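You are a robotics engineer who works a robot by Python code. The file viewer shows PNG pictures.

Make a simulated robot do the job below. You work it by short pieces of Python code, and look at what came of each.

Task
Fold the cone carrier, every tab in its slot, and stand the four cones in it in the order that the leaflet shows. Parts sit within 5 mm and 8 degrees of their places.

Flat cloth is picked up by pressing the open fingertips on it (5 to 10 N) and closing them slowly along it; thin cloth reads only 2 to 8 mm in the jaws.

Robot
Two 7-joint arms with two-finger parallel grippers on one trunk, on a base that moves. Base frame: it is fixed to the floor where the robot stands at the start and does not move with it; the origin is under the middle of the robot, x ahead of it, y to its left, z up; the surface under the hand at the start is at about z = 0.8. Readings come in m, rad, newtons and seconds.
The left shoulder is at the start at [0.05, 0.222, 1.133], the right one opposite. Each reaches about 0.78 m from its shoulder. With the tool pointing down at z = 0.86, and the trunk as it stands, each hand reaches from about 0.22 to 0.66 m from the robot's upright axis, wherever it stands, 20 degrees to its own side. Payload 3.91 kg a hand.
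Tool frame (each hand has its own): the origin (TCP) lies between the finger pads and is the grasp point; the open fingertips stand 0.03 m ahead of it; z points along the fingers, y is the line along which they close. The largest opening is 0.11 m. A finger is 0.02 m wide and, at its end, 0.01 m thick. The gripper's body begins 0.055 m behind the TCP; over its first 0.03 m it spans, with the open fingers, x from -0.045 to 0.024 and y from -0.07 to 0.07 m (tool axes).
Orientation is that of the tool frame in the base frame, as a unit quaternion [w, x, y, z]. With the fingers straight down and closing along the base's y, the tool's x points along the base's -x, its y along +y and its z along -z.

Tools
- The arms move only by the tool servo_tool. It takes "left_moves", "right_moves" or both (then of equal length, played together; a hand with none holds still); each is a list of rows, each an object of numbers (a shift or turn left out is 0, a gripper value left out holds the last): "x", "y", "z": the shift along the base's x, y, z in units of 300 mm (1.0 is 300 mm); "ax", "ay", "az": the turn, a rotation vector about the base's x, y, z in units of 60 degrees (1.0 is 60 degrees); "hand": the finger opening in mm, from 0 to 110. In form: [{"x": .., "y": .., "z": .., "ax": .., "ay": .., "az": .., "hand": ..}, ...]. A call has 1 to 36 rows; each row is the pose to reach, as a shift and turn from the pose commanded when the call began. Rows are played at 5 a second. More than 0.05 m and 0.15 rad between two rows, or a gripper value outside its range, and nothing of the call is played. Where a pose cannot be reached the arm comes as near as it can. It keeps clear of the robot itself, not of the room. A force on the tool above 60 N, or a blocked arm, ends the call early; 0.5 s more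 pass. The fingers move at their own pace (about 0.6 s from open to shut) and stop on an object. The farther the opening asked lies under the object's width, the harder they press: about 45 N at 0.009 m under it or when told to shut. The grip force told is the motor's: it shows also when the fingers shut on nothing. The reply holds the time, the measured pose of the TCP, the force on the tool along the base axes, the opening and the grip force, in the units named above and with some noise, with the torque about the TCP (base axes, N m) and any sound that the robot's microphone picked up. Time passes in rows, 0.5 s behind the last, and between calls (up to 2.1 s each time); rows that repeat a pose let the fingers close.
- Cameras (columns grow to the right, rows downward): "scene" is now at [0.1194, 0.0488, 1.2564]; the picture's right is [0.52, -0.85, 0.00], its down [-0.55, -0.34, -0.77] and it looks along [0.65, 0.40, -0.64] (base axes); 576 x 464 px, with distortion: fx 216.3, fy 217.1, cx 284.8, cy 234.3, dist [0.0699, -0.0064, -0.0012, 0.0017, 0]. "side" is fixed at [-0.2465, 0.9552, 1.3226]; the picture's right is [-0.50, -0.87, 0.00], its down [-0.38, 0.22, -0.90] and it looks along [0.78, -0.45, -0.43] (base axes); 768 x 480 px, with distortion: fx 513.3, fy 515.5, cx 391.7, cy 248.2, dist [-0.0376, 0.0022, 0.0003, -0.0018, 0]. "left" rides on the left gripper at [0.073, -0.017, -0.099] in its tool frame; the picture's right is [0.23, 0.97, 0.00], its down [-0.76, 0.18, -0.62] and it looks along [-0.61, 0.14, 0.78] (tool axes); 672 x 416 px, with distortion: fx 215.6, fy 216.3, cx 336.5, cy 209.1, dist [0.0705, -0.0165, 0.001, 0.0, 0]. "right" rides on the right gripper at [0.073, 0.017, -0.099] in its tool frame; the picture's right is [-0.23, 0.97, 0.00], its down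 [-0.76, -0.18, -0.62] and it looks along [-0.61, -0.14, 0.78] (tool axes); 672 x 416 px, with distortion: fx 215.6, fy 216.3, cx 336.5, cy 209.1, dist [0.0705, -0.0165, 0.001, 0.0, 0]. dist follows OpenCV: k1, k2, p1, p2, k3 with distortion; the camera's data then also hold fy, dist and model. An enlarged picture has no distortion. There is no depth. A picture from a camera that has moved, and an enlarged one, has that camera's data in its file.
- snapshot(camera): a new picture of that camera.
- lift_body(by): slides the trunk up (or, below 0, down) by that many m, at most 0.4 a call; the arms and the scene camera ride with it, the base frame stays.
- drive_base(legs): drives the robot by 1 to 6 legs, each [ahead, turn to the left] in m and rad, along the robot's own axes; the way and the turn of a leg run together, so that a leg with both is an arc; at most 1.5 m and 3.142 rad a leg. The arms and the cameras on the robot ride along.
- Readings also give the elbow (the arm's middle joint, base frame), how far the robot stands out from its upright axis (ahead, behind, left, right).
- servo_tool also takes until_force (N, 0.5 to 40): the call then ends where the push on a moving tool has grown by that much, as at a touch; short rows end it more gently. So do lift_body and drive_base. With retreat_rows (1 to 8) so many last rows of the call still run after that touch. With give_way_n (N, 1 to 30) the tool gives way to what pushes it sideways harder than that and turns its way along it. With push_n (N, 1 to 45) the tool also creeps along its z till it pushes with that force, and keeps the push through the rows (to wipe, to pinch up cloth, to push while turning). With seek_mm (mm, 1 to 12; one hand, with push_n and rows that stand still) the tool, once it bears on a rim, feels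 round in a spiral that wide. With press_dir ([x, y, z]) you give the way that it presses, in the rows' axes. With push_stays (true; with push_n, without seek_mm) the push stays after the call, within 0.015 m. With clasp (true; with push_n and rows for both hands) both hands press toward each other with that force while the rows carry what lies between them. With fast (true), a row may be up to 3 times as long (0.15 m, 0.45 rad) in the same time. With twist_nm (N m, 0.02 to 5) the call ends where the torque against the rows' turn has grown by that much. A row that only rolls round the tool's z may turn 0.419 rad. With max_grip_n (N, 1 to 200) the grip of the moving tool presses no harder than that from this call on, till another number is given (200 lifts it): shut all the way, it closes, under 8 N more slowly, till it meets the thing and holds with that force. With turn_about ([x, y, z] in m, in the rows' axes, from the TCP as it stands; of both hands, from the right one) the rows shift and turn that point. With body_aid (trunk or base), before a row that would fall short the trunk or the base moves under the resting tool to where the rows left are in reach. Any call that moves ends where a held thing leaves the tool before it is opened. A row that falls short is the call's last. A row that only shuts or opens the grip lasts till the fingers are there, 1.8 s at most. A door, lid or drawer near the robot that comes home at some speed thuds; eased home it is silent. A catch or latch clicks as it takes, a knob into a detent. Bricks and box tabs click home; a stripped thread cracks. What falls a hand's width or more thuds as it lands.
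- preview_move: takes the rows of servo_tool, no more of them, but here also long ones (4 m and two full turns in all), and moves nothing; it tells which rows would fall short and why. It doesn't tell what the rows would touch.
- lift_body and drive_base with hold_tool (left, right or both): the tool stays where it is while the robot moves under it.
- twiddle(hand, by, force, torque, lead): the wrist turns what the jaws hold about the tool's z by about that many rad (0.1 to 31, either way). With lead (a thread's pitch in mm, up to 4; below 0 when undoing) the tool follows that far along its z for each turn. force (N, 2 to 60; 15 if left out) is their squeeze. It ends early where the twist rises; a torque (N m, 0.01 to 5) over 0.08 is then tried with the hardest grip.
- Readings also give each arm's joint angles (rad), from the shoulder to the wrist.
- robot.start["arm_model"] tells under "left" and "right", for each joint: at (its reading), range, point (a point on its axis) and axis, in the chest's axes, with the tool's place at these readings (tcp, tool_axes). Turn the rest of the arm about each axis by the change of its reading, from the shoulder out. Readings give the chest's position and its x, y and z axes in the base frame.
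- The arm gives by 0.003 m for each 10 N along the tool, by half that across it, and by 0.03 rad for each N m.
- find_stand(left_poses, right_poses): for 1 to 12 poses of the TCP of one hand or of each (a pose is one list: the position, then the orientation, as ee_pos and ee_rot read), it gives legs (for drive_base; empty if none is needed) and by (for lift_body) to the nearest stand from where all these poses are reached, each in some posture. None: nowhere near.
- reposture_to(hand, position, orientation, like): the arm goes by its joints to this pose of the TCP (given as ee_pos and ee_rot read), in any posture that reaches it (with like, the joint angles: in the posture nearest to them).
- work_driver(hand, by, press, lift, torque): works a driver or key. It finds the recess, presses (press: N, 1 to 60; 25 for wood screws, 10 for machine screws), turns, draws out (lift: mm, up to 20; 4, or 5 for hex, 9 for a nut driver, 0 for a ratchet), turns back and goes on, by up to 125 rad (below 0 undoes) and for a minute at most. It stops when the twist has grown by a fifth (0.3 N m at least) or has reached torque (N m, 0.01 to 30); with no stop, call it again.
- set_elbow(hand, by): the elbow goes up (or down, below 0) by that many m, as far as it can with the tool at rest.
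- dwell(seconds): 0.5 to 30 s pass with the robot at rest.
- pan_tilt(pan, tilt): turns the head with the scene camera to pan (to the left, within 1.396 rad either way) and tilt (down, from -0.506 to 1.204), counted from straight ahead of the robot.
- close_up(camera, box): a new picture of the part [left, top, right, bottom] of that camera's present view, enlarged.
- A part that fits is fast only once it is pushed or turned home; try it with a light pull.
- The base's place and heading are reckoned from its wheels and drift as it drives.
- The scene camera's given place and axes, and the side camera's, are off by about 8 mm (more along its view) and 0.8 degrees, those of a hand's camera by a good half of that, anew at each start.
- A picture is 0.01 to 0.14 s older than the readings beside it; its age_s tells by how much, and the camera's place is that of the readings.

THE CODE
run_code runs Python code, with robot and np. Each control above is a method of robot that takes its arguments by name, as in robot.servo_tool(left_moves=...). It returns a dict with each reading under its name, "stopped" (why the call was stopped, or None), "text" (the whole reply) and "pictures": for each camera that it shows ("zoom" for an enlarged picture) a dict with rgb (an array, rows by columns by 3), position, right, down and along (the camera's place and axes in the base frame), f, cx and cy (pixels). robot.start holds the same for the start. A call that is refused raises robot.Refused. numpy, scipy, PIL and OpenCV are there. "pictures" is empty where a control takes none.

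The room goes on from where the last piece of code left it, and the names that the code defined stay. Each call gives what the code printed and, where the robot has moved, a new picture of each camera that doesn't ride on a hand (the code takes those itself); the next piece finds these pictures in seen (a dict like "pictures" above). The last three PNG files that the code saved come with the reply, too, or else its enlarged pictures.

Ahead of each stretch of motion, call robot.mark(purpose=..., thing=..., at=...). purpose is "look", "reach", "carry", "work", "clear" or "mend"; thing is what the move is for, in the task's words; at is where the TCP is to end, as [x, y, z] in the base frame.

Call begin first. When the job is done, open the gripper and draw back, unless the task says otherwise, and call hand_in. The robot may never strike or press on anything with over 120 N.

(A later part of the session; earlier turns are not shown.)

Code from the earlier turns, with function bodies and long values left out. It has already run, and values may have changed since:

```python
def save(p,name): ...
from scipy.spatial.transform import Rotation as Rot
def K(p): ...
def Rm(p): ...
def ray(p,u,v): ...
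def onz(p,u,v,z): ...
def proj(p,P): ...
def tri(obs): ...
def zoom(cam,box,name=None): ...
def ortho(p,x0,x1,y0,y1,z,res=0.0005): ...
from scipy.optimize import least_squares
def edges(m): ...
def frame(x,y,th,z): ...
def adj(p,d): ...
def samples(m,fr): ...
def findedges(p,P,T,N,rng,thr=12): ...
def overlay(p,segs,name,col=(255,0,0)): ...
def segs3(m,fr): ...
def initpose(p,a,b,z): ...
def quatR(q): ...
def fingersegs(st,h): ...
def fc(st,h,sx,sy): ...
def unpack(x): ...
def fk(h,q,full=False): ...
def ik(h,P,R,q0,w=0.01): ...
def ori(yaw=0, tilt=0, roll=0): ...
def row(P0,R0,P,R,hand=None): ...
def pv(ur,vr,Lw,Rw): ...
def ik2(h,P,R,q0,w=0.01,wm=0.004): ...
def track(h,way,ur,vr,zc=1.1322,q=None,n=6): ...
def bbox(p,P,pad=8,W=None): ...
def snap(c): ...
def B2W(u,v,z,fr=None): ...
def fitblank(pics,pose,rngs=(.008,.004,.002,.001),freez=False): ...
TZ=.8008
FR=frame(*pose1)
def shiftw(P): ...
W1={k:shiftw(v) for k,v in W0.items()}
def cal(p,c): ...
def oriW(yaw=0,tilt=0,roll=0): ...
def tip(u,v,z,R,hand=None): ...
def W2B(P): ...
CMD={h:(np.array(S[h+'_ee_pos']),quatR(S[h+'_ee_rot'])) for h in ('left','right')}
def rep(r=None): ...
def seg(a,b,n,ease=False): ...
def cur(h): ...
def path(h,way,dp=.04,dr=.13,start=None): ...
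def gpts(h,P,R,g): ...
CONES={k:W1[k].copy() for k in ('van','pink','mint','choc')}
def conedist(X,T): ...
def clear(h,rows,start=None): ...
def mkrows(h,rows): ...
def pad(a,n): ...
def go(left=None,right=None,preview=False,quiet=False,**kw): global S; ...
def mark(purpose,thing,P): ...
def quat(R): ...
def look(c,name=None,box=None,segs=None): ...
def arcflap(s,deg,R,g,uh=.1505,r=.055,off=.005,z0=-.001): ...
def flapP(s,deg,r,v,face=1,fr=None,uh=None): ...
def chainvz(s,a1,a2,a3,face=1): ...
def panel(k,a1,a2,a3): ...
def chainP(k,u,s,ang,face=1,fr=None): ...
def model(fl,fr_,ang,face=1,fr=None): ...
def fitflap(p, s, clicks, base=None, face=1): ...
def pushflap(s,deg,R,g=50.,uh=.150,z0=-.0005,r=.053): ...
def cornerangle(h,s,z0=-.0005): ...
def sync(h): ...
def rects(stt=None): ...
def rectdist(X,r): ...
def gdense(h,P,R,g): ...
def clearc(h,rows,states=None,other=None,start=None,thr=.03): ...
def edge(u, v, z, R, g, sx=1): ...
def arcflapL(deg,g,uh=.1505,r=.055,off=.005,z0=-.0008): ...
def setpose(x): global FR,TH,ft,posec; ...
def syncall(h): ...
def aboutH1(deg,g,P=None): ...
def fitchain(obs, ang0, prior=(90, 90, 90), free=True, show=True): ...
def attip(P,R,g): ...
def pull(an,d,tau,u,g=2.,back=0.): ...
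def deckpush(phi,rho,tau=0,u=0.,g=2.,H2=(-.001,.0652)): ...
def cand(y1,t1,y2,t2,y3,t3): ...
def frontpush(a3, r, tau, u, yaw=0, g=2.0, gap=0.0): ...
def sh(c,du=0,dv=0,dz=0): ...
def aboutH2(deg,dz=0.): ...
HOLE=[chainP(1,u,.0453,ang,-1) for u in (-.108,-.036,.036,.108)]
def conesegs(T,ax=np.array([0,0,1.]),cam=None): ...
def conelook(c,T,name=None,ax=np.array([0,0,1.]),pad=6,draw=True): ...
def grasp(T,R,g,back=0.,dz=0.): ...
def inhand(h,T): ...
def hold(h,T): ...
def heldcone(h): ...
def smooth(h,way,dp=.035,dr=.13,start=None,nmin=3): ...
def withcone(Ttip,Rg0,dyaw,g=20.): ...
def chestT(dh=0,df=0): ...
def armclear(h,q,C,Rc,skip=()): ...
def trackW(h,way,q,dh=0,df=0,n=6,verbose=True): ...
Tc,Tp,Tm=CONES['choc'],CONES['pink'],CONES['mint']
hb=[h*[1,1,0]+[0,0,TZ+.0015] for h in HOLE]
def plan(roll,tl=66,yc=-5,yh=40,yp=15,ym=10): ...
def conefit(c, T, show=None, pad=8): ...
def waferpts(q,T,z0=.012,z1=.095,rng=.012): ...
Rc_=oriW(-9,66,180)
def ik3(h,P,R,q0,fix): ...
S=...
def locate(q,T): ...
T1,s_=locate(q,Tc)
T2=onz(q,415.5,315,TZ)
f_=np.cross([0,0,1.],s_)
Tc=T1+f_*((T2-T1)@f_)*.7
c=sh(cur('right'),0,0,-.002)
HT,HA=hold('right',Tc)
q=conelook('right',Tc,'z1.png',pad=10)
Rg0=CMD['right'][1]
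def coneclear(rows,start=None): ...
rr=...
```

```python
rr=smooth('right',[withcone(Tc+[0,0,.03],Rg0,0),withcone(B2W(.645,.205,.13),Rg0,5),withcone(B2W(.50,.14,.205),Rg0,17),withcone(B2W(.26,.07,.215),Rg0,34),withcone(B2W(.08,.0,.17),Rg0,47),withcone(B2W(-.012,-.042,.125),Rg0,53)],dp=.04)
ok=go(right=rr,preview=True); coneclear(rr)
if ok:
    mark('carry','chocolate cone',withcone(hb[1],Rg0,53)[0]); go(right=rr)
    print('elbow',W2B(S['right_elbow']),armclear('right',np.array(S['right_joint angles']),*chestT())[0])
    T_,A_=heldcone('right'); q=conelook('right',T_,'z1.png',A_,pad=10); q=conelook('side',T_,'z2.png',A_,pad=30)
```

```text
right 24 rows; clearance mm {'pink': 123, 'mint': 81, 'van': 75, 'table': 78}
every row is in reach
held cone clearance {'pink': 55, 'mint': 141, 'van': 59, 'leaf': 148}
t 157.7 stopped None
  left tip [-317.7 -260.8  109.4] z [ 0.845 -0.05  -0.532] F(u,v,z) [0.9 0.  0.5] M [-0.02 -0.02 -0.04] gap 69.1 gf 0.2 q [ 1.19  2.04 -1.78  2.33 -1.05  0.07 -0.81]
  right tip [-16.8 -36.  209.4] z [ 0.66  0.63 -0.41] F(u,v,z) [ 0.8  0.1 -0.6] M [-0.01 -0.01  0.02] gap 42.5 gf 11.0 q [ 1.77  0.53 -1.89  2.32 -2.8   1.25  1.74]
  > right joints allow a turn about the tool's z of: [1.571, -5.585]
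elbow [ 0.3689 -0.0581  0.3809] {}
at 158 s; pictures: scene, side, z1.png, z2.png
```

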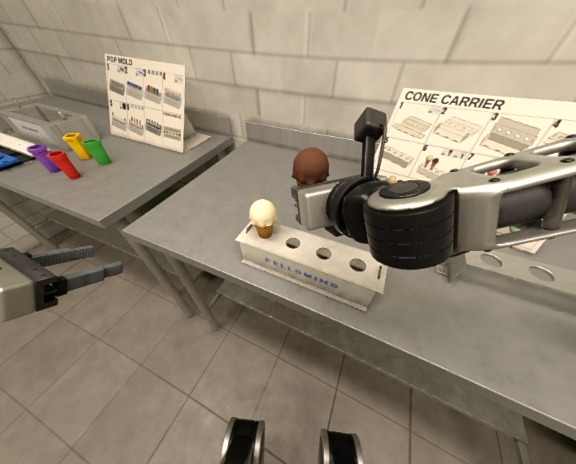

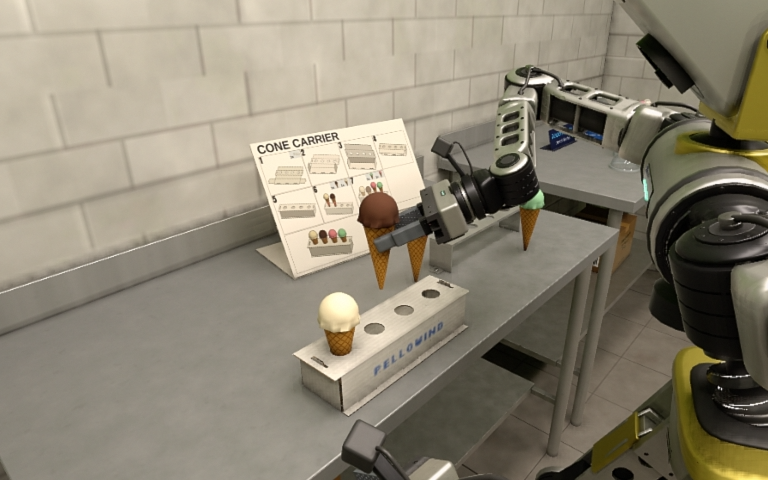

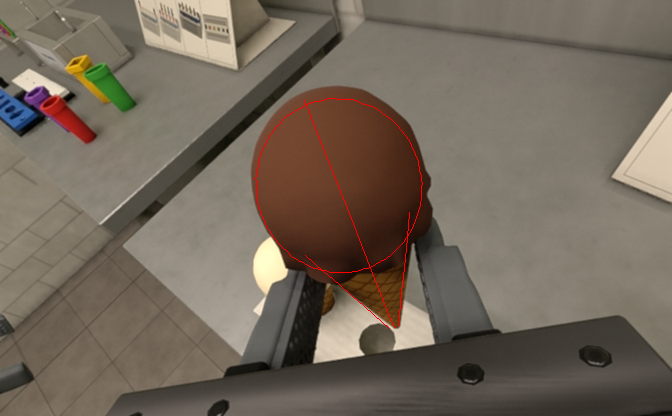

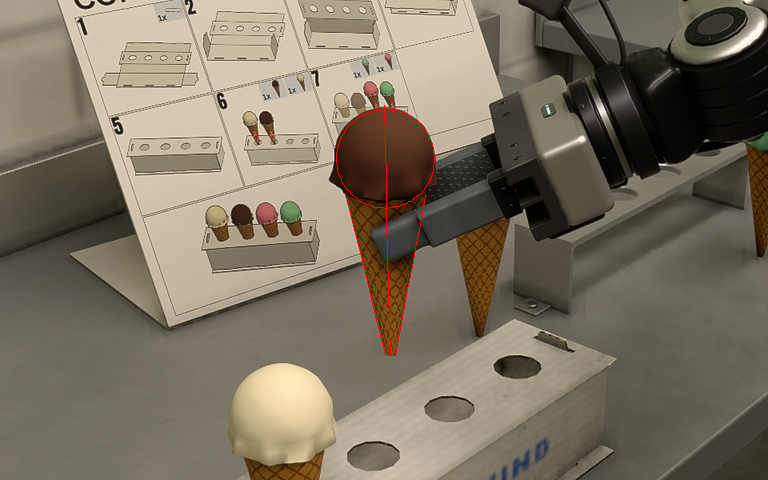

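```python
syncall('right'); q0=S['right_joint angles']
def plan2(yh,yp,ym,tl=66): return plan(180,tl,-5,yh,yp,ym)[4:]
for dh in (0,-20):
    for yh in (44,30):
        print('turn',dh,'yaw',yh); trackW('right',plan2(yh,5,-10),q0,dh)
dn=[withcone(hb[1]+[0,0,z],Rg0,53) for z in (.09,.06,.03,0)]
go(right=dn,preview=True)
```

```text
turn 0 yaw 44
h2 up    [ 1.72  0.43 -1.93  2.25 -2.86  1.28  1.79] err 0.0000 0.000 elbow [ 0.34 -0.06  0.37] {}
h2       [ 2.03 -0.18 -2.57  2.1  -2.86  1.22  2.65] err 0.0020 0.087 elbow [ 0.18 -0.12  0.45] {}
p pre    [ 1.85  0.6  -2.57  2.37 -2.86  1.66  2.45] err 0.0034 0.123 elbow [ 0.4  -0.07  0.39] {}
pink     [ 1.9   0.65 -2.57  2.19 -2.86  1.42  2.35] err 0.0033 0.112 elbow [ 0.41 -0.07  0.4 ] {'pink': 112}
h3 up    [ 1.67  0.71 -1.9   2.43 -2.86  1.24  1.66] err 0.0028 0.067 elbow [ 0.42 -0.07  0.35] {}
h3       [ 2.02  0.02 -2.57  2.29 -2.86  1.32  2.53] err 0.0050 0.201 elbow [ 0.23 -0.09  0.45] {}
m pre    [ 1.73  2.57 -2.24  2.51 -2.86  0.59  0.98] err 0.0325 0.215 elbow [ 0.58 -0.51  0.28] {}
mint     [ 2.08  2.57 -2.36  2.38 -2.86  0.65  0.8 ] err 0.0055 0.098 elbow [ 0.56 -0.48  0.2 ] {'mint': 111}
h4 up    [ 0.57  1.04 -0.82  2.51 -2.74  0.96  0.89] err 0.0192 0.123 elbow [ 0.53 -0.17  0.2 ] {'mint': 85}
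h4       [-0.3   0.04 -0.14  2.43 -2.85  1.01 -0.28] err 0.0114 0.000 elbow [ 0.36 -0.41  0.04] {}
turn 0 yaw 30
h2 up    [ 1.7   0.25 -1.89  2.18 -2.75  1.59  1.92] err 0.0000 0.000 elbow [ 0.29 -0.06  0.37] {}
h2       [ 1.72  0.04 -2.28  2.04 -2.86  1.5   2.3 ] err 0.0000 0.000 elbow [ 0.23 -0.07  0.36] {}
p pre    [ 1.85  0.6  -2.57  2.37 -2.86  1.66  2.45] err 0.0034 0.123 elbow [ 0.4  -0.07  0.39] {}
pink     [ 1.9   0.65 -2.57  2.19 -2.86  1.42  2.35] err 0.0033 0.112 elbow [ 0.41 -0.07  0.4 ] {'pink': 112}
h3 up    [ 2.04  0.28 -2.27  2.4  -2.75  1.47  2.3 ] err 0.0021 0.000 elbow [ 0.31 -0.08  0.45] {}
h3       [ 1.94 -0.03 -2.57  2.26 -2.86  1.5   2.66] err 0.0003 0.010 elbow [ 0.22 -0.09  0.42] {}
m pre    [ 1.73  2.57 -2.24  2.51 -2.86  0.59  0.98] err 0.0322 0.215 elbow [ 0.58 -0.51  0.28] {}
mint     [ 2.08  2.57 -2.36  2.38 -2.86  0.65  0.8 ] err 0.0055 0.098 elbow [ 0.56 -0.48  0.2 ] {'mint': 111}
h4 up    [-0.27 -0.4  -0.08  2.51 -2.86  1.05 -0.58] err 0.0244 0.256 elbow [ 0.24 -0.44  0.06] {}
h4       [-0.45 -0.4  -0.07  2.42 -2.86  0.88 -0.65] err 0.0145 0.125 elbow [ 0.25 -0.49  0.08] {}
turn -20 yaw 44
h2 up    [ 1.63  0.09 -1.81  1.97 -2.83  1.05  1.61] err 0.0000 0.000 elbow [ 0.37 -0.13  0.35] {}
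h2       [ 2.01 -0.4  -2.41  1.83 -2.86  0.95  2.48] err 0.0019 0.111 elbow [ 0.24 -0.17  0.43] {}
p pre    [ 1.93  0.12 -2.57  2.13 -2.86  1.36  2.55] err 0.0015 0.035 elbow [ 0.39 -0.14  0.42] {}
pink     [ 1.92  0.13 -2.57  1.92 -2.86  1.16  2.49] err 0.0008 0.027 elbow [ 0.39 -0.14  0.42] {'pink': 114}
h3 up    [ 1.26  0.39 -1.53  2.16 -2.86  1.09  1.2 ] err 0.0016 0.017 elbow [ 0.46 -0.15  0.25] {'mint': 100}
h3       [-0.12 -0.34 -0.44  2.03 -2.86  1.02 -0.62] err 0.0019 0.090 elbow [ 0.25 -0.44  0.05] {}
m pre    [-0.31 -0.12  0.53  2.43 -2.72  1.01 -0.34] err 0.0018 0.000 elbow [ 0.34 -0.5   0.04] {}
mint     [-0.13  0.01  0.44  2.26 -2.82  1.02 -0.22] err 0.0000 0.000 elbow [ 0.37 -0.45  0.04] {'mint': 115}
h4 up    [ 0.26  0.06 -0.55  2.31 -2.83  1.34 -0.  ] err 0.0001 0.000 elbow [ 0.37 -0.33  0.05] {}
h4       [ 0.1   0.21 -0.62  2.18 -2.85  0.97 -0.02] err 0.0000 0.000 elbow [ 0.41 -0.38  0.04] {}
turn -20 yaw 30
h2 up    [ 1.67 -0.07 -1.83  1.92 -2.76  1.34  1.78] err 0.0000 0.000 elbow [ 0.32 -0.13  0.36] {}
h2       [ 1.72 -0.27 -2.22  1.79 -2.86  1.24  2.21] err 0.0000 0.000 elbow [ 0.27 -0.14  0.36] {}
p pre    [ 1.93  0.12 -2.57  2.13 -2.86  1.36  2.55] err 0.0008 0.035 elbow [ 0.39 -0.14  0.42] {}
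pink     [ 1.92  0.13 -2.57  1.92 -2.86  1.16  2.49] err 0.0008 0.027 elbow [ 0.39 -0.14  0.42] {'pink': 114}
h3 up    [ 2.04 -0.02 -2.16  2.14 -2.76  1.2   2.23] err 0.0003 0.000 elbow [ 0.34 -0.15  0.46] {}
h3       [ 2.06 -0.4  -2.51  2.02 -2.86  1.19  2.72] err 0.0002 0.009 elbow [ 0.24 -0.18  0.44] {}
m pre    [-0.35 -0.04  0.48  2.43 -2.74  0.97 -0.23] err 0.0077 0.000 elbow [ 0.36 -0.51  0.05] {}
mint     [-0.15  0.05  0.42  2.26 -2.83  1.   -0.17] err 0.0000 0.000 elbow [ 0.39 -0.45  0.04] {'mint': 115}
h4 up    [ 2.06  0.21 -2.24  2.33 -2.86  1.18  2.2 ] err 0.0035 0.029 elbow [ 0.41 -0.16  0.46] {}
h4       [ 2.08 -0.28 -2.57  2.18 -2.86  1.26  2.71] err 0.0030 0.121 elbow [ 0.27 -0.17  0.46] {}
right 4 rows; clearance mm {'van': 18, 'table': 76}
right hand would fall short: row 2, 3, 4 (row 2: joint 5 at its end (1 is at the shoulder); short by 0.028 m and 0.0 rad; another posture of the arm reaches the last pose; with body_aid the robot looks for a place from which the rows are in reach)
at 158 s; pictures: scene, side
```

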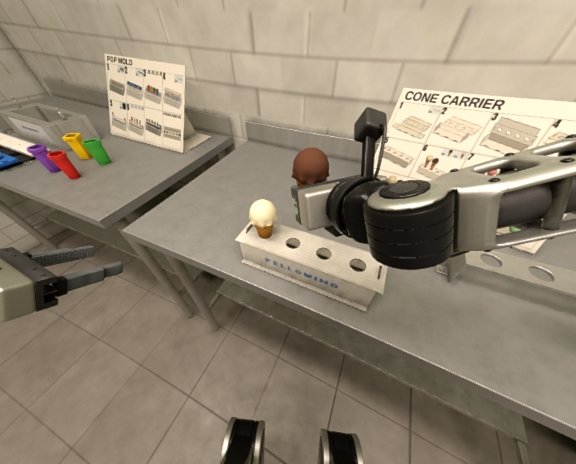

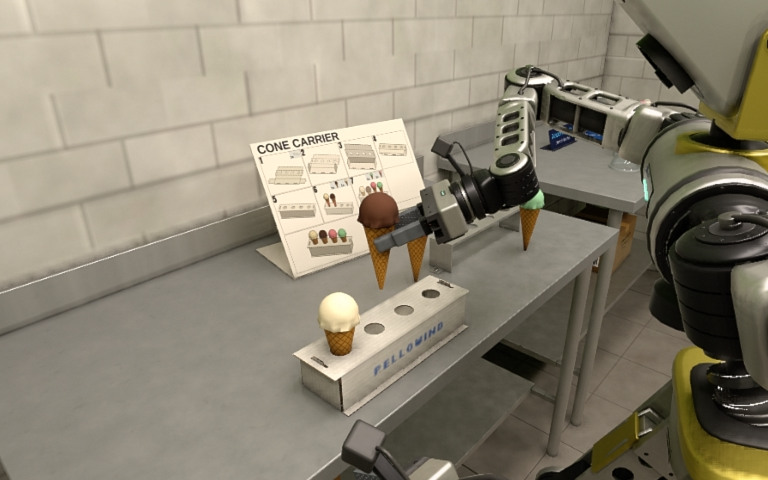

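```python
for yw in (32,24,16):
    dy=yw+9
    pre=smooth('right',[withcone(hb[1]+[0,0,.085],Rg0,dy)],dp=.03)
    dn=[withcone(hb[1]+[0,0,z],Rg0,dy) for z in (.06,.04,.02,0,-.004)]
    b=dn[-2]; hz=b[1][:,2]*[1,1,0]; hz/=np.linalg.norm(hz)
    print(yw); go(right=pre+dn+[(b[0]-.03*hz,b[1],56.),(b[0]-.055*hz+[0,0,.015],b[1],56.)],preview=True)
```

```text
32
right 11 rows; clearance mm {'van': 17, 'table': 72}
every row is in reach
24
right 12 rows; clearance mm {'van': 16, 'table': 72}
every row is in reach
16
right 13 rows; clearance mm {'van': 17, 'table': 72}
every row is in reach
at 158 s; pictures: scene, side
```

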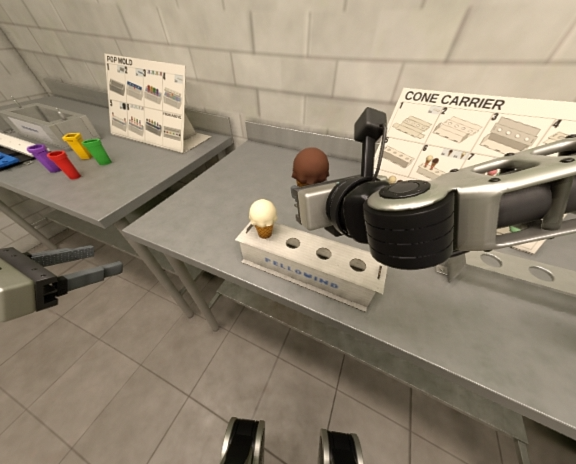

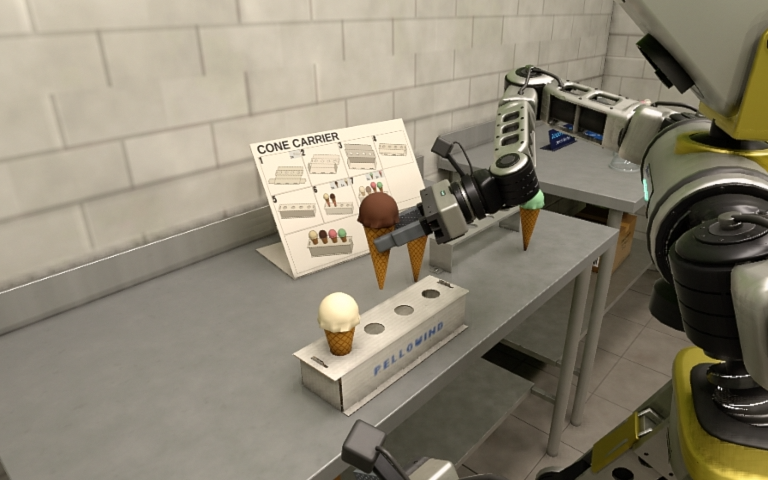

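```python
ZD=TZ+.0665
def findhole(q,Hc,rng=.006):
    # edge fit of a hole's top rim, seen against its dark inside
    c=np.array([Hc[0],Hc[1],ZD]); t=(np.arange(24)+.5)*np.pi/12; N=-(np.cos(t)[:,None]*FR[1]+np.sin(t)[:,None]*FR[2]); T=np.cross(N,[0,0,1.])
    for r_ in (rng,.003,.002):
        ob=findedges(q,c-.0164*N,T,N,r_,thr=15)
        if len(ob)<8: return None,len(ob)
        def res(x):
            uv=proj(q,c+[x[0],x[1],0]-.0164*N[[o[0] for o in ob]]); return ((uv-np.array([o[1] for o in ob]))*np.array([o[2] for o in ob])).sum(1)
        s=least_squares(res,[0,0.],loss='cauchy',f_scale=1.5,x_scale=1e-3); c=c+[s.x[0],s.x[1],0]
    return c,len(ob)
def holes(cam,idx,name=None):
    p=cal(snap(cam),cam); out=[]
    for i in idx:
        b=bbox(p,[HOLE[i]+[a,b_,0] for a in (-.035,.035) for b_ in (-.035,.035)],2); q=cal(zoom(cam,b),cam); c,n=findhole(q,HOLE[i]); out.append(c)
        print(cam,'hole',i+1,None if c is None else (W2B(c)*1000).round(1),n)
    return out
hs=holes('scene',[1,2,3]); holes('side',[1,2,3])
h2=hs[0]*[1,1,0]+[0,0,TZ]; DY=35
rr=smooth('right',[withcone(h2+[0,0,.082],Rg0,DY)],dp=.03)
go(right=rr); T_,A_=heldcone('right'); print('tip',W2B(T_)*1000,A_)
q=conelook('right',T_,'z1.png',A_,pad=10); q2=conelook('side',T_,'z2.png',A_,pad=30)
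```

```text
scene hole 2 [-37.8 -48.1  66.5] 24
scene hole 3 [ 34.  -47.6  66.5] 24
scene hole 4 [105.7 -47.4  66.5] 24
side hole 2 [-35.3 -46.3  66.5] 24
side hole 3 [ 36.5 -46.3  66.5] 23
side hole 4 [108.  -46.5  66.5] 24
t 159.2 stopped None
  left tip [-317.7 -260.9  109.5] z [ 0.845 -0.05  -0.532] F(u,v,z) [0.6 0.6 1. ] M [-0.01  0.    0.  ] gap 69.1 gf 0.1 q [ 1.18  2.04 -1.75  2.33 -1.05  0.08 -0.8 ]
  right tip [-38.4 -44.3 165.4] z [ 0.825  0.399 -0.4  ] F(u,v,z) [ 0.2  0.2 -1.1] M [-0.03 -0.02  0.02] gap 42.5 gf 10.4 q [ 1.68  0.18 -1.94  2.14 -2.75  1.67  2.  ]
  > right joints allow a turn about the tool's z of: [1.047, -2.618]
tip [-36.5558 -49.5175  81.5538] [-0.0052 -0.0048  1.    ]
at 159 s; pictures: scene, side, z1.png, z2.png
```

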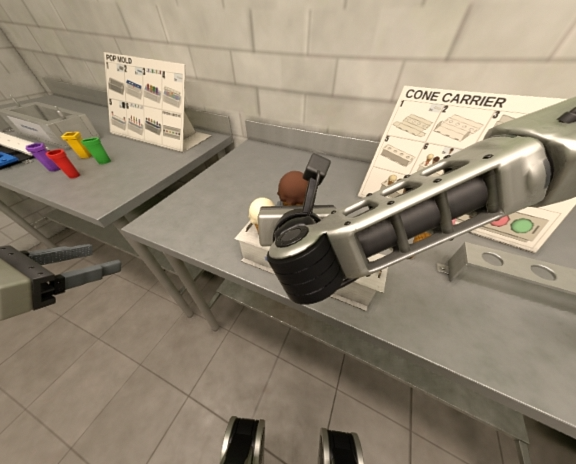

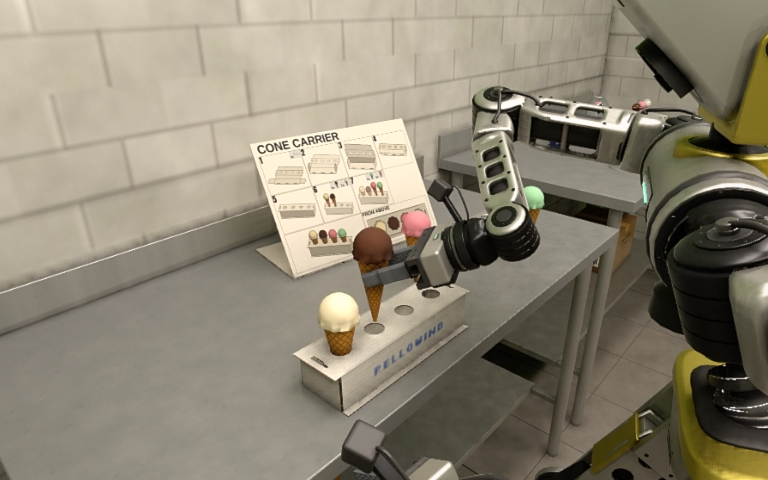

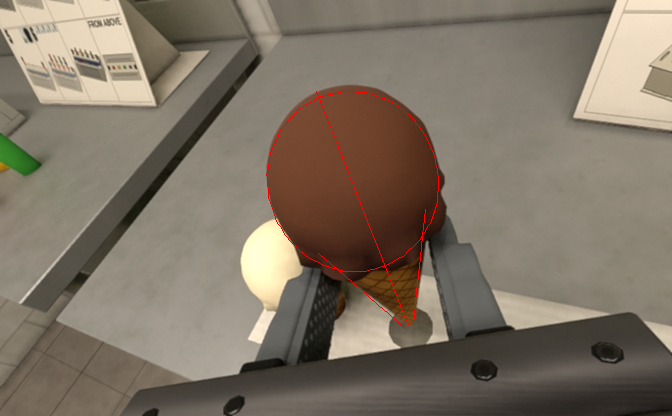

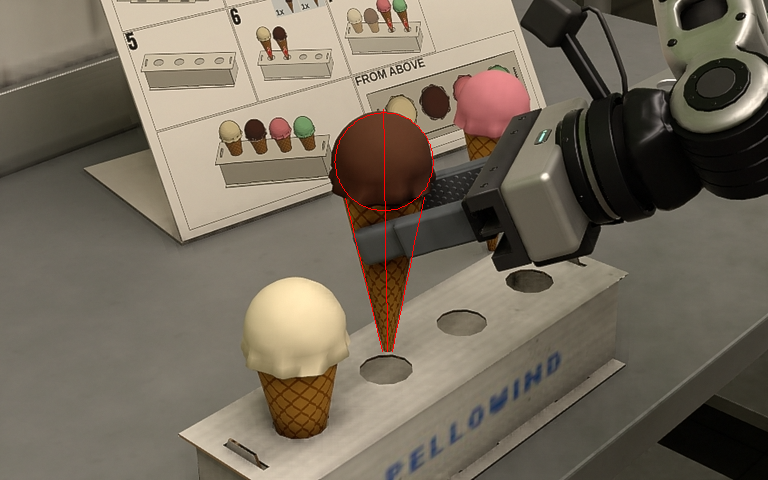

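```python
b=onz(q,410.5,328.5,ZD); print(W2B(b)*1000)
h2=(B2W(-.0365,-.0472,0)*2+b*[1,1,0]+[0,0,TZ])/3; print(W2B(h2)*1000)
sync('right')
rr=[withcone(h2+[0,0,z],Rg0,DY) for z in (.075,.06,.043,.027,.015,.009)]
go(right=rr); T_,A_=heldcone('right'); print('tip',W2B(T_)*1000,A_)
err=(h2-T_)*[1,1,0]*.6; c=cur('right'); dz=T_[2]-TZ-.0015
rr=[(c[0]+err*f+[0,0,-d],c[1],c[2]) for f,d in ((.7,dz*.45),(1,dz*.8),(1,dz+.001),(1,dz+.0025))]
go(right=rr,until_force=2); T_,A_=heldcone('right'); print('tip',W2B(T_)*1000,A_)
q2=conelook('side',T_,'z2.png',A_,pad=30)
```

```text
[-38.7332 -46.1805  66.5   ]
[-37.2444 -46.8602   0.    ]
t 160.7 stopped None
  left tip [-317.9 -260.8  109.4] z [ 0.845 -0.05  -0.532] F(u,v,z) [-0.9 -0.5  0.4] M [-0.01 -0.03  0.01] gap 69.1 gf 0.1 q [ 1.17  2.05 -1.73  2.34 -1.05  0.09 -0.79]
  right tip [-40.1 -38.   94.3] z [ 0.824  0.401 -0.4  ] F(u,v,z) [-0.2 -0.3 -0.6] M [-0.04  0.01  0.01] gap 42.5 gf 10.7 q [ 1.62  0.1  -2.14  2.03 -2.86  1.6   2.16]
  > right joints allow a turn about the tool's z of: [0.698, -1.92]
tip [-38.2375 -43.1348  10.4588] [-0.005  -0.0053  1.    ]
t 161.9 stopped stopped in row 4 (right hand): the force on the tool changed by as much as was asked; the commanded pose now lies on the row's line, as far along as the tool got
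  left tip [-317.3 -261.   108.9] z [ 0.845 -0.05  -0.532] F(u,v,z) [-0.2 -0.8  0.6] M [ 0.01 -0.03  0.01] gap 69.1 gf 0.1 q [ 1.15  2.06 -1.69  2.35 -1.05  0.1  -0.78]
  right tip [-39.1 -40.9  86.3] z [ 0.824  0.403 -0.4  ] F(u,v,z) [0.9 0.8 0.2] M [-0.03 -0.04  0.  ] gap 42.5 gf 11.0 q [ 1.65  0.08 -2.16  2.04 -2.84  1.6   2.19]
  > right joints allow a turn about the tool's z of: [0.873, -1.92]
  > stopped in row 4 (right hand): the force on the tool changed by as much as was asked; the commanded pose now lies on the row's line, as far along as the tool got
tip [-37.1582 -46.0137   2.4712] [-0.0064 -0.0047  1.    ]
at 162 s; pictures: scene, side, z2.png
```

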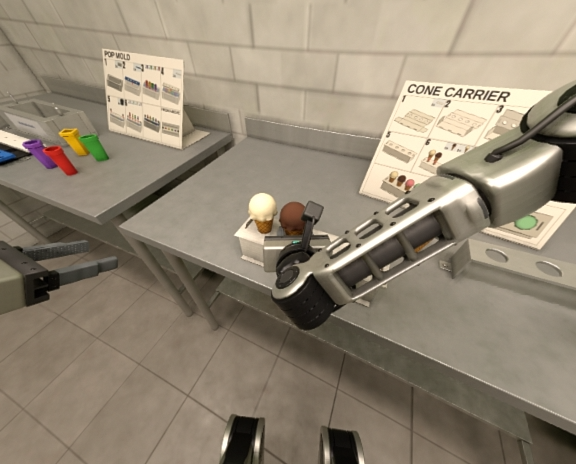

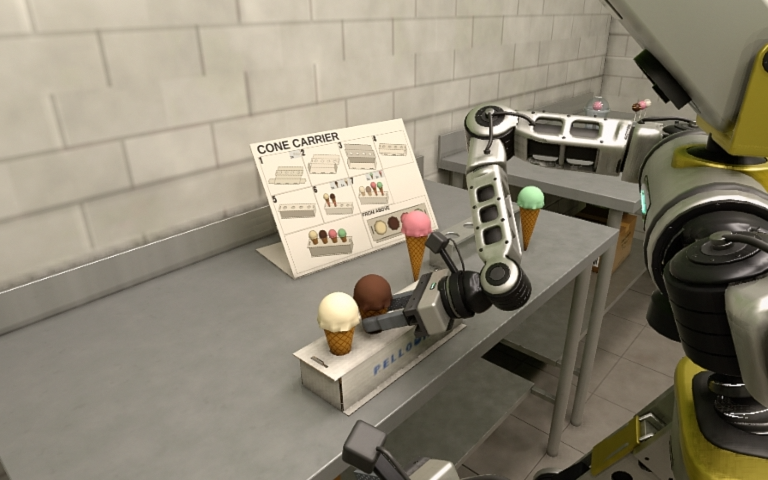

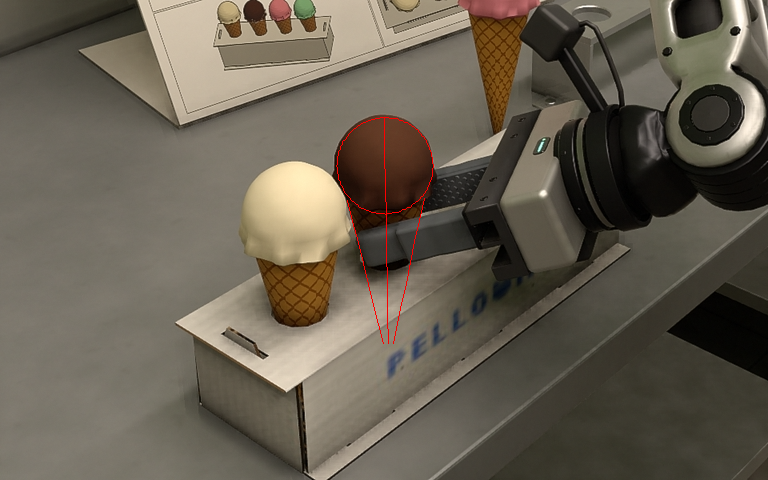

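```python
syncall('right'); c=cur('right'); hz=c[1][:,2]*[1,1,0]; hz/=np.linalg.norm(hz)
CONES['choc']=T_*[1,1,0]+[0,0,TZ+.0015]
o=(c[0],c[1],55.)
rr=[o,o]+smooth('right',[(c[0]-.028*hz+[0,0,.002],c[1],56.),(c[0]-.055*hz+[0,0,.012],c[1],62.),tip(.0,-.105,.14,oriW(22,58,180),80)],start=o,dp=.03)
ok=go(right=rr,preview=True); clearc('right',rr[2:],start=o)
if ok:
    mark('clear','chocolate cone',rr[-1][0]); go(right=rr)
    q=conelook('side',CONES['choc'],'z1.png',pad=40); print(S['chest position'],S['trunk travel left (down, up)'])
```

```text
right 8 rows; clearance mm {'van': 12, 'choc': 0, 'table': 76}
every row is in reach
right carrier clearance {'deck': (10, 0), 'front': (12, 1)}
t 164.2 stopped None
  left tip [-317.4 -261.   108.9] z [ 0.845 -0.05  -0.532] F(u,v,z) [ 0.3 -0.5 -0.6] M [ 0.01 -0.01 -0.02] gap 69.1 gf 0.0 q [ 1.15  2.06 -1.7   2.35 -1.05  0.09 -0.78]
  right tip [   0.5 -106.3  140.1] z [ 0.783  0.317 -0.535] F(u,v,z) [0.1 0.1 0.4] M [ 0.02  0.03 -0.02] gap 80.5 gf 0.0 q [ 1.85  0.04 -2.    2.29 -2.42  1.73  2.3 ]
  > right joints allow a turn about the tool's z of: [1.222, -2.443]
[-0.0102, 0.3476, 1.12] [-0.363, 0.12]
at 164 s; pictures: scene, side, z1.png
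```

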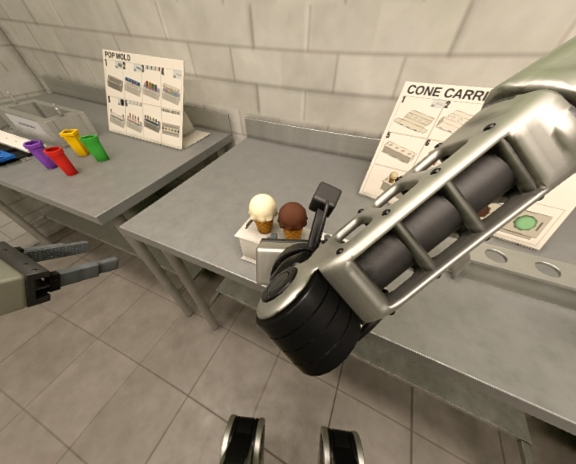

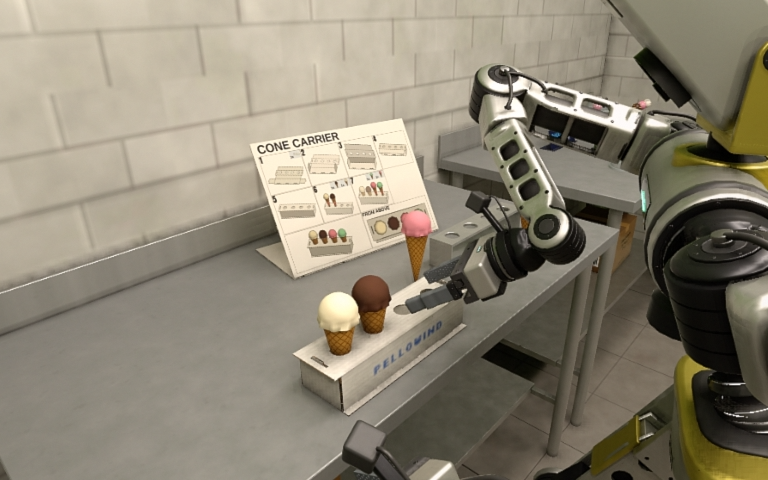

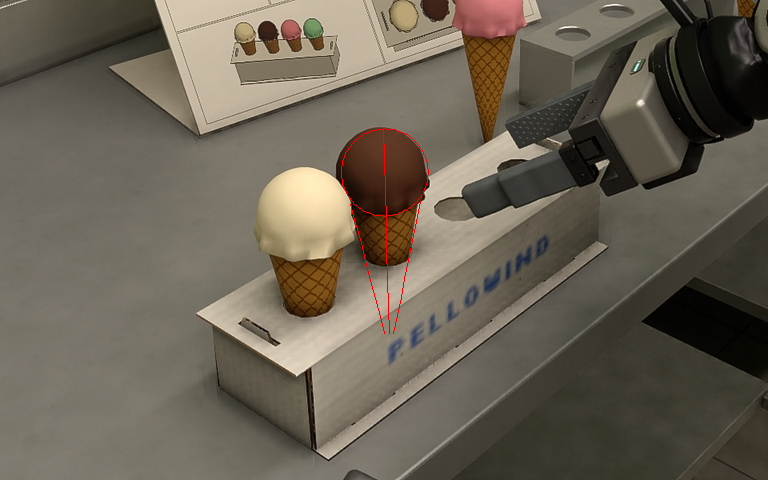

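```python
def virt(w,dh,dzb):
    x,y,h=S['robot x, y, heading']; o=np.array([x,y,0]); Rz=Rot.from_euler('z',-dh,degrees=True).as_matrix()
    return (o+Rz@(w[0]-o)-[0,0,dzb],Rz@w[1],w[2])
def seqw(tl,yp,y3,ym,y4):
    Rp_,R3,Rm_,R4=[oriW(y,tl,180) for y in (yp,y3,ym,y4)]; g=lambda T,R,b=0,z=0:grasp(T,R,60,b,z)
    return [g(Tp,Rp_,.09,.03),g(Tp,Rp_,.05),g(Tp,Rp_),g(Tp,Rp_,0,.09),g(hb[2],R3,0,.09),g(hb[2],R3,0,.04),g(hb[2],R3),g(hb[2],R3,.055,.012),g(B2W(.28,-.08,0),oriW((y3+ym)/2,tl,180),0,.04),g(Tm,Rm_,.055,.005),g(Tm,Rm_),g(Tm,Rm_,0,.09),g(hb[3],R4,0,.09),g(hb[3],R4,0,.04),g(hb[3],R4),g(hb[3],R4,.055,.012)]
syncall('right')
for dh,dzb in ((-20,0),(-20,-.06),(-20,-.12)):
    for prm in ((62,-10,18,-35,10),(62,-20,10,-45,0),(62,0,18,0,10)):
        W_=[virt(w,dh,dzb) for w in seqw(*prm)]
        print(dh,dzb,prm,robot.preview_move(right_moves=mkrows('right',W_))['text'][:170])
```

```text
-20 0 (62, -10, 18, -35, 10) right hand would fall short: row 9, 10, 11 (row 9: joint 4 at its end (1 is at the shoulder); short by 0.019 m and 0.035 rad; another posture of the arm reaches the last 
-20 0 (62, -20, 10, -45, 0) every row is in reach
-20 0 (62, 0, 18, 0, 10) right hand would fall short: row 9, 10, 11, 12, 13 (row 9: joint 4, 5 at its end (1 is at the shoulder); short by 0.08 m and 0.052 rad; another posture of the arm reaches
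-20 -0.06 (62, -10, 18, -35, 10) right hand would fall short: row 9, 10, 11, 12, 13 (row 9: joint 4 at its end (1 is at the shoulder); short by 0.067 m and 0.122 rad; another posture of the arm reaches t
-20 -0.06 (62, -20, 10, -45, 0) right hand would fall short: row 10 (row 10: joint 4 at its end (1 is at the shoulder); short by 0.186 m and 0.489 rad; another posture of the arm reaches the last pose; 
-20 -0.06 (62, 0, 18, 0, 10) right hand would fall short: row 9, 10, 11, 12, 13 (row 9: joint 4 at its end (1 is at the shoulder); short by 0.115 m and 0.087 rad; another posture of the arm reaches t
-20 -0.12 (62, -10, 18, -35, 10) right hand would fall short: row 9, 10, 11, 12, 13 (row 9: joint 4 at its end (1 is at the shoulder); short by 0.076 m and 0.157 rad; another posture of the arm reaches t
-20 -0.12 (62, -20, 10, -45, 0) right hand would fall short: row 10 (row 10: joint 4 at its end (1 is at the shoulder); short by 0.185 m and 0.489 rad; another posture of the arm reaches the last pose; 
-20 -0.12 (62, 0, 18, 0, 10) right hand would fall short: row 9, 10, 11, 12, 13 (row 9: joint 4 at its end (1 is at the shoulder); short by 0.122 m and 0.087 rad; another posture of the arm reaches t
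at 164 s; pictures: scene, side
```

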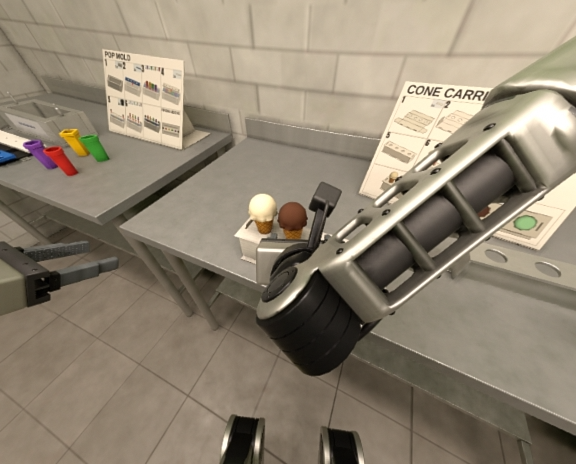

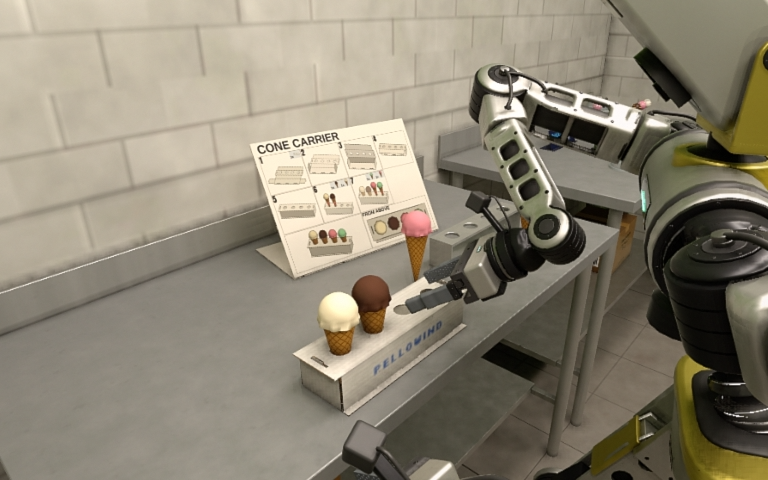

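```python
def virt2(w,dh,ds):
    x,y,h=S['robot x, y, heading']; o=np.array([x,y,0]); a=h+np.radians(dh)/2; o2=o+ds*np.array([np.cos(a),np.sin(a),0]); Rz=Rot.from_euler('z',-dh,degrees=True).as_matrix()
    return (o+Rz@(w[0]-o2),Rz@w[1],w[2])
ZG=.0868
for dh,ds in ((-20,-.05),(-25,-.05),(-25,0),(-30,-.03)):
    for prm in ((63,0,22,-30,15),(63,-10,15,-40,8),(63,5,28,-20,22)):
        W_=[virt2(w,dh,ds) for w in seqw(*prm)]
        print(dh,ds,prm,robot.preview_move(right_moves=mkrows('right',W_))['text'][:130])
```

```text
-20 -0.05 (63, 0, 22, -30, 15) right hand would fall short: row 10, 11 (row 10: joint 3, 5 at its end (1 is at the shoulder); short by 0.037 m and 0.087 rad; ano
-20 -0.05 (63, -10, 15, -40, 8) every row is in reach
-20 -0.05 (63, 5, 28, -20, 22) right hand would fall short: row 9, 10, 11, 12 (row 9: joint 3, 5 at its end (1 is at the shoulder); short by 0.012 m and 0.017 ra
-25 -0.05 (63, 0, 22, -30, 15) every row is in reach
-25 -0.05 (63, -10, 15, -40, 8) every row is in reach
-25 -0.05 (63, 5, 28, -20, 22) right hand would fall short: row 10, 11, 12 (row 10: joint 3, 5 at its end (1 is at the shoulder); short by 0.195 m and 0.384 rad;
-25 0 (63, 0, 22, -30, 15) right hand would fall short: row 10, 11 (row 10: joint 3, 4, 5 at its end (1 is at the shoulder); short by 0.074 m and 0.175 rad; 
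-25 0 (63, -10, 15, -40, 8) every row is in reach
-25 0 (63, 5, 28, -20, 22) right hand would fall short: row 9, 10, 11, 12 (row 9: joint 3, 4, 5 at its end (1 is at the shoulder); short by 0.026 m and 0.052
-30 -0.03 (63, 0, 22, -30, 15) every row is in reach
-30 -0.03 (63, -10, 15, -40, 8) every row is in reach
-30 -0.03 (63, 5, 28, -20, 22) right hand would fall short: row 10, 11, 12 (row 10: joint 3, 5 at its end (1 is at the shoulder); short by 0.195 m and 0.384 rad;
at 164 s; pictures: scene, side
```

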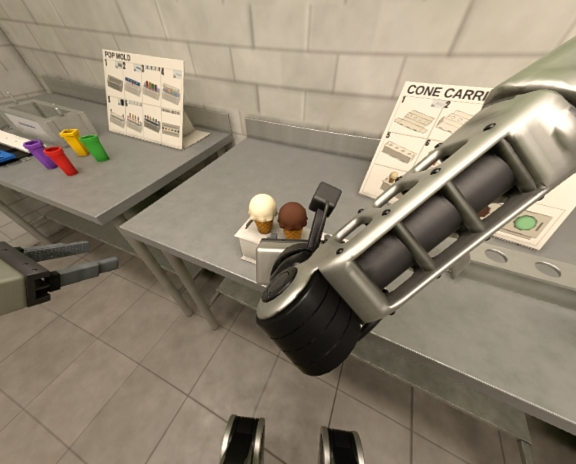

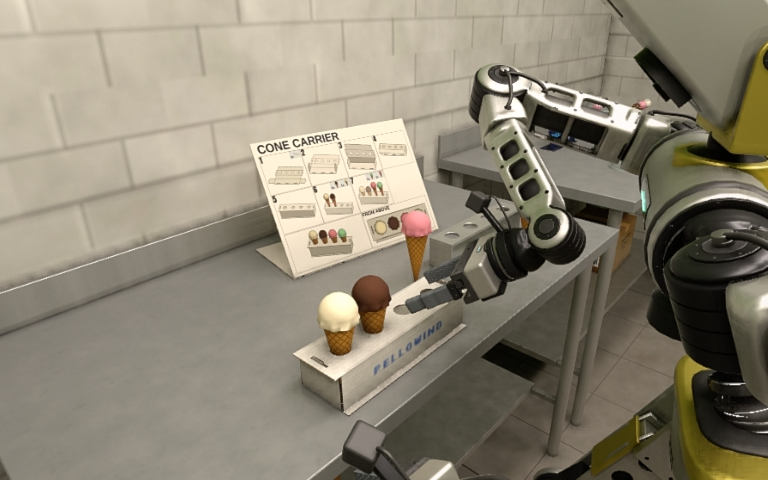

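```python
def ride(w,dh,ds):
    x,y,h=S['robot x, y, heading']; o=np.array([x,y,0]); a=h+np.radians(dh)/2; o2=o+ds*np.array([np.cos(a),np.sin(a),0]); Rz=Rot.from_euler('z',dh,degrees=True).as_matrix()
    return (o2+Rz@(w[0]-o),Rz@w[1],w[2])
syncall('left'); syncall('right')
for h in ('left','right'):
    rows=[ride(cur(h),-26*t,-.05*t) for t in np.linspace(.1,1,10)]; clear(h,rows); clearc(h,rows,thr=.08)
Rp_=oriW(-8,63,180)
mark('reach','strawberry cone',grasp(Tp,Rp_,80)[0])
S=robot.drive_base(legs=[[-.05,float(np.radians(-26))]]); rep(); syncall('left'); syncall('right')
p2=look('scene','scene.png',None,model(90,90,(92.3,86.5,91.9),-1)+conesegs(Tp,cam=cal(snap('scene'),'scene'))+conesegs(Tm,cam=cal(snap('scene'),'scene')))
p=cal(snap('right'),'right'); overlay(p,conesegs(Tp,cam=p),'right.png')
```

```text
left 10 rows; clearance mm {'van': 69, 'choc': 105, 'table': 100}
left carrier clearance {'flapL': (71, 9), 'deck': (61, 9), 'front': (70, 9)}
right 10 rows; clearance mm {'van': 68, 'choc': 41, 'table': 131}
right carrier clearance {'flapR': (69, 4), 'tabR': (74, 4), 'deck': (65, 0), 'front': (65, 0)}
t 166.0 stopped None
  left tip [-169.3 -128.4  109.3] z [ 0.735 -0.42  -0.532] F(u,v,z) [-0.1 -0.6  0.1] M [-0.01 -0.02  0.01] gap 69.1 gf 0.1 q [ 1.15  2.06 -1.7   2.34 -1.05  0.09 -0.78]
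  right tip [ 182.9 -132.8  139.1] z [ 0.844 -0.064 -0.533] F(u,v,z) [0.6 0.6 0.2] M [ 0.02 -0.05 -0.04] gap 80.5 gf 0.1 q [ 1.85  0.04 -2.    2.29 -2.42  1.73  2.3 ]
at 166 s; pictures: scene, side, scene.png, right.png
```

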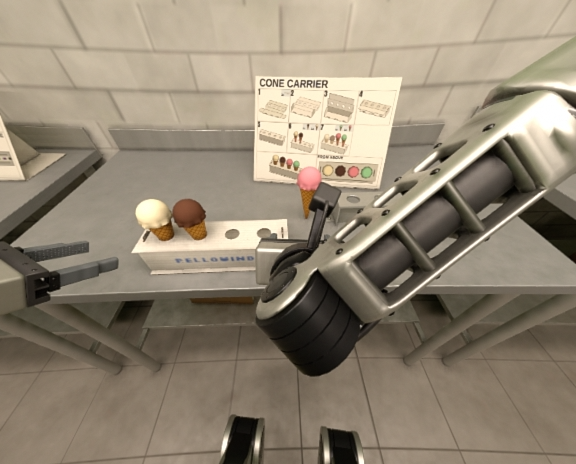

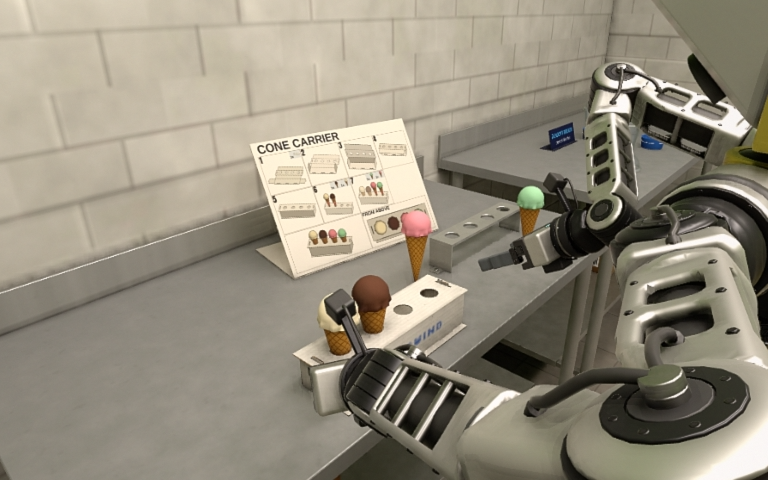

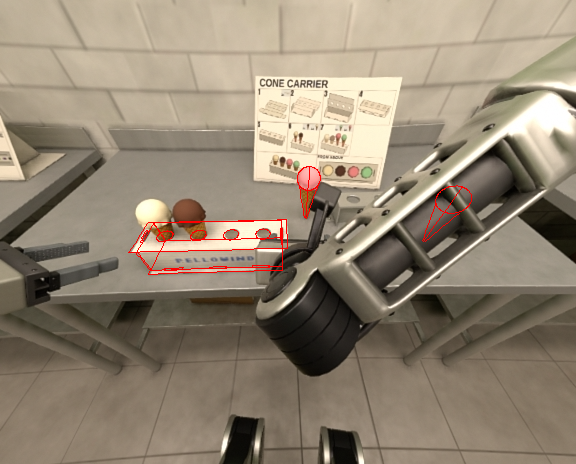

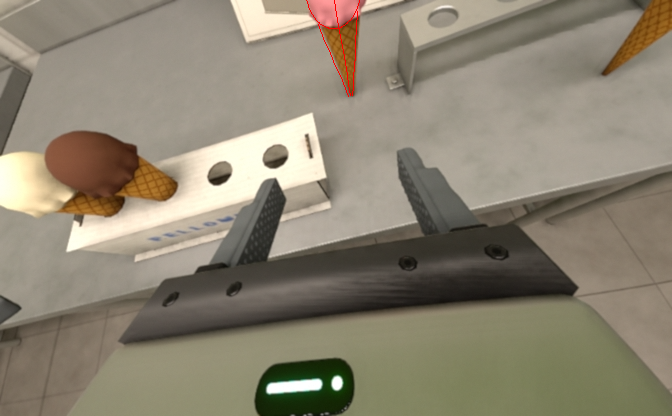

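```python
hs=holes('scene',[2,3]); hr=holes('right',[2,3]); holes('side',[2,3])
q=conelook('right',Tp,'z1.png',pad=8); T1,s1=locate(q,Tp)
q2=conelook('scene',Tp,'z2.png',pad=8)
print(W2B(Tp)*1000,W2B(T1)*1000)
pt=look('right','z3.png',[330,75,375,105],conesegs(Tp,cam=q))
```

```text
scene hole 3 [ 37.9 -44.5  66.5] 24
scene hole 4 [109.5 -44.   66.5] 19
right hole 3 [ 39.4 -42.8  66.5] 24
right hole 4 [110.8 -42.   66.5] 24
side hole 3 [ 36.7 -43.6  66.5] 24
side hole 4 [108.3 -43.1  66.5] 24
n 16 lateral slope [-0.0019  0.    ] width err -0.0
[219.4406  77.993    0.    ] [221.601   77.8111   0.    ]
at 166 s; pictures: z1.png, z2.png, z3.png
```

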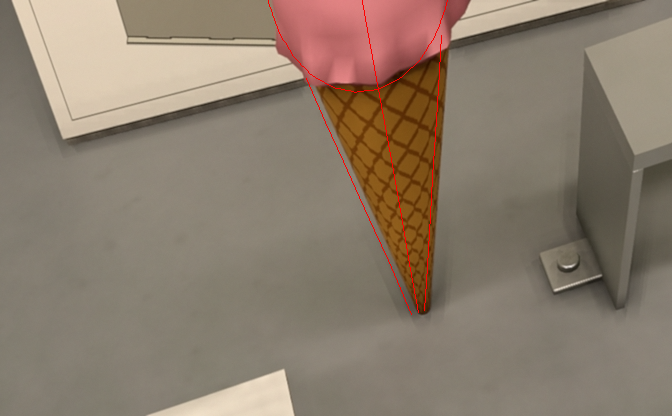

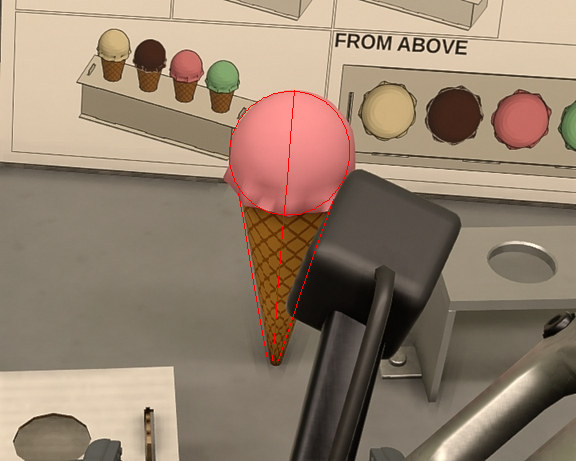

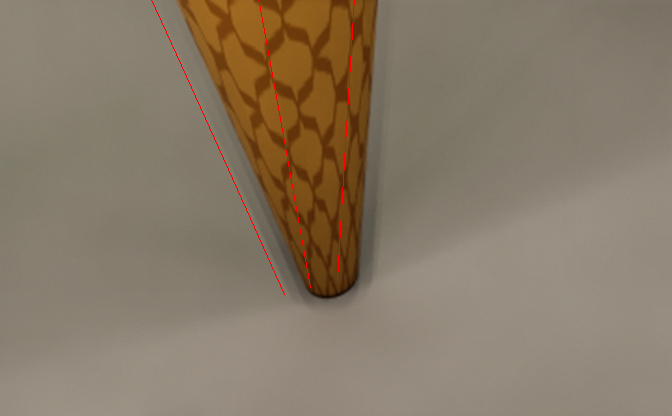

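```python
T2=onz(pt,333,282,TZ); print(W2B(T2)*1000)
f_=np.cross([0,0,1.],s1); Tp=T1+f_*((T2-T1)@f_)*.7; Tp[2]=TZ; CONES['pink']=Tp
for i,(a,b) in zip((2,3),zip(hs,hr)): HOLE[i]=(a+b)/2
rr=smooth('right',[grasp(Tp,Rp_,82,.11,.022),grasp(Tp,Rp_,82,.05,.003),grasp(Tp,Rp_,76,.02,0),grasp(Tp,Rp_,66,0,0)],dp=.03)
ok=go(right=rr,preview=True); clearc('right',rr,other=[cur('left')],thr=.05)
if ok:
    mark('reach','strawberry cone',rr[-1][0]); go(right=rr,max_grip_n=8)
    print('cone axis in tool',(inhand('right',Tp)*1000).round(1),'elbow',W2B(S['right_elbow']))
    q=conelook('right',Tp,'z1.png',pad=10); q2=conelook('side',Tp,'z2.png',pad=20)
```

```text
[221.9486  77.7955   0.    ]
right 10 rows; clearance mm {'pink': 10, 'choc': 129, 'table': 74}
every row is in reach
right carrier clearance {'flapR': (17, 9), 'tabR': (8, 7), 'back': (15, 9), 'deck': (15, 8), 'front': (28, 6), 'hand': (240, 0)}
t 169.1 stopped None
  left tip [-169.  -128.4  109.2] z [ 0.735 -0.42  -0.532] F(u,v,z) [-0.6 -0.1  0. ] M [-0.    0.03  0.02] gap 69.1 gf 0.0 q [ 1.16  2.06 -1.71  2.34 -1.05  0.09 -0.78]
  right tip [221.9  83.4  84.7] z [ 0.883 -0.126 -0.453] F(u,v,z) [ 0.4 -0.6  0.2] M [ 0.02  0.03 -0.01] gap 66.5 gf 0.1 q [ 1.7   0.08 -2.21  1.54 -2.66  1.16  2.08]
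  > right joints allow a turn about the tool's z of: [1.222, -5.411]
cone axis in tool [-0.7  0.5 24.1] elbow [ 0.4119 -0.2063  0.3468]
at 169 s; pictures: scene, side, z1.png, z2.png
```

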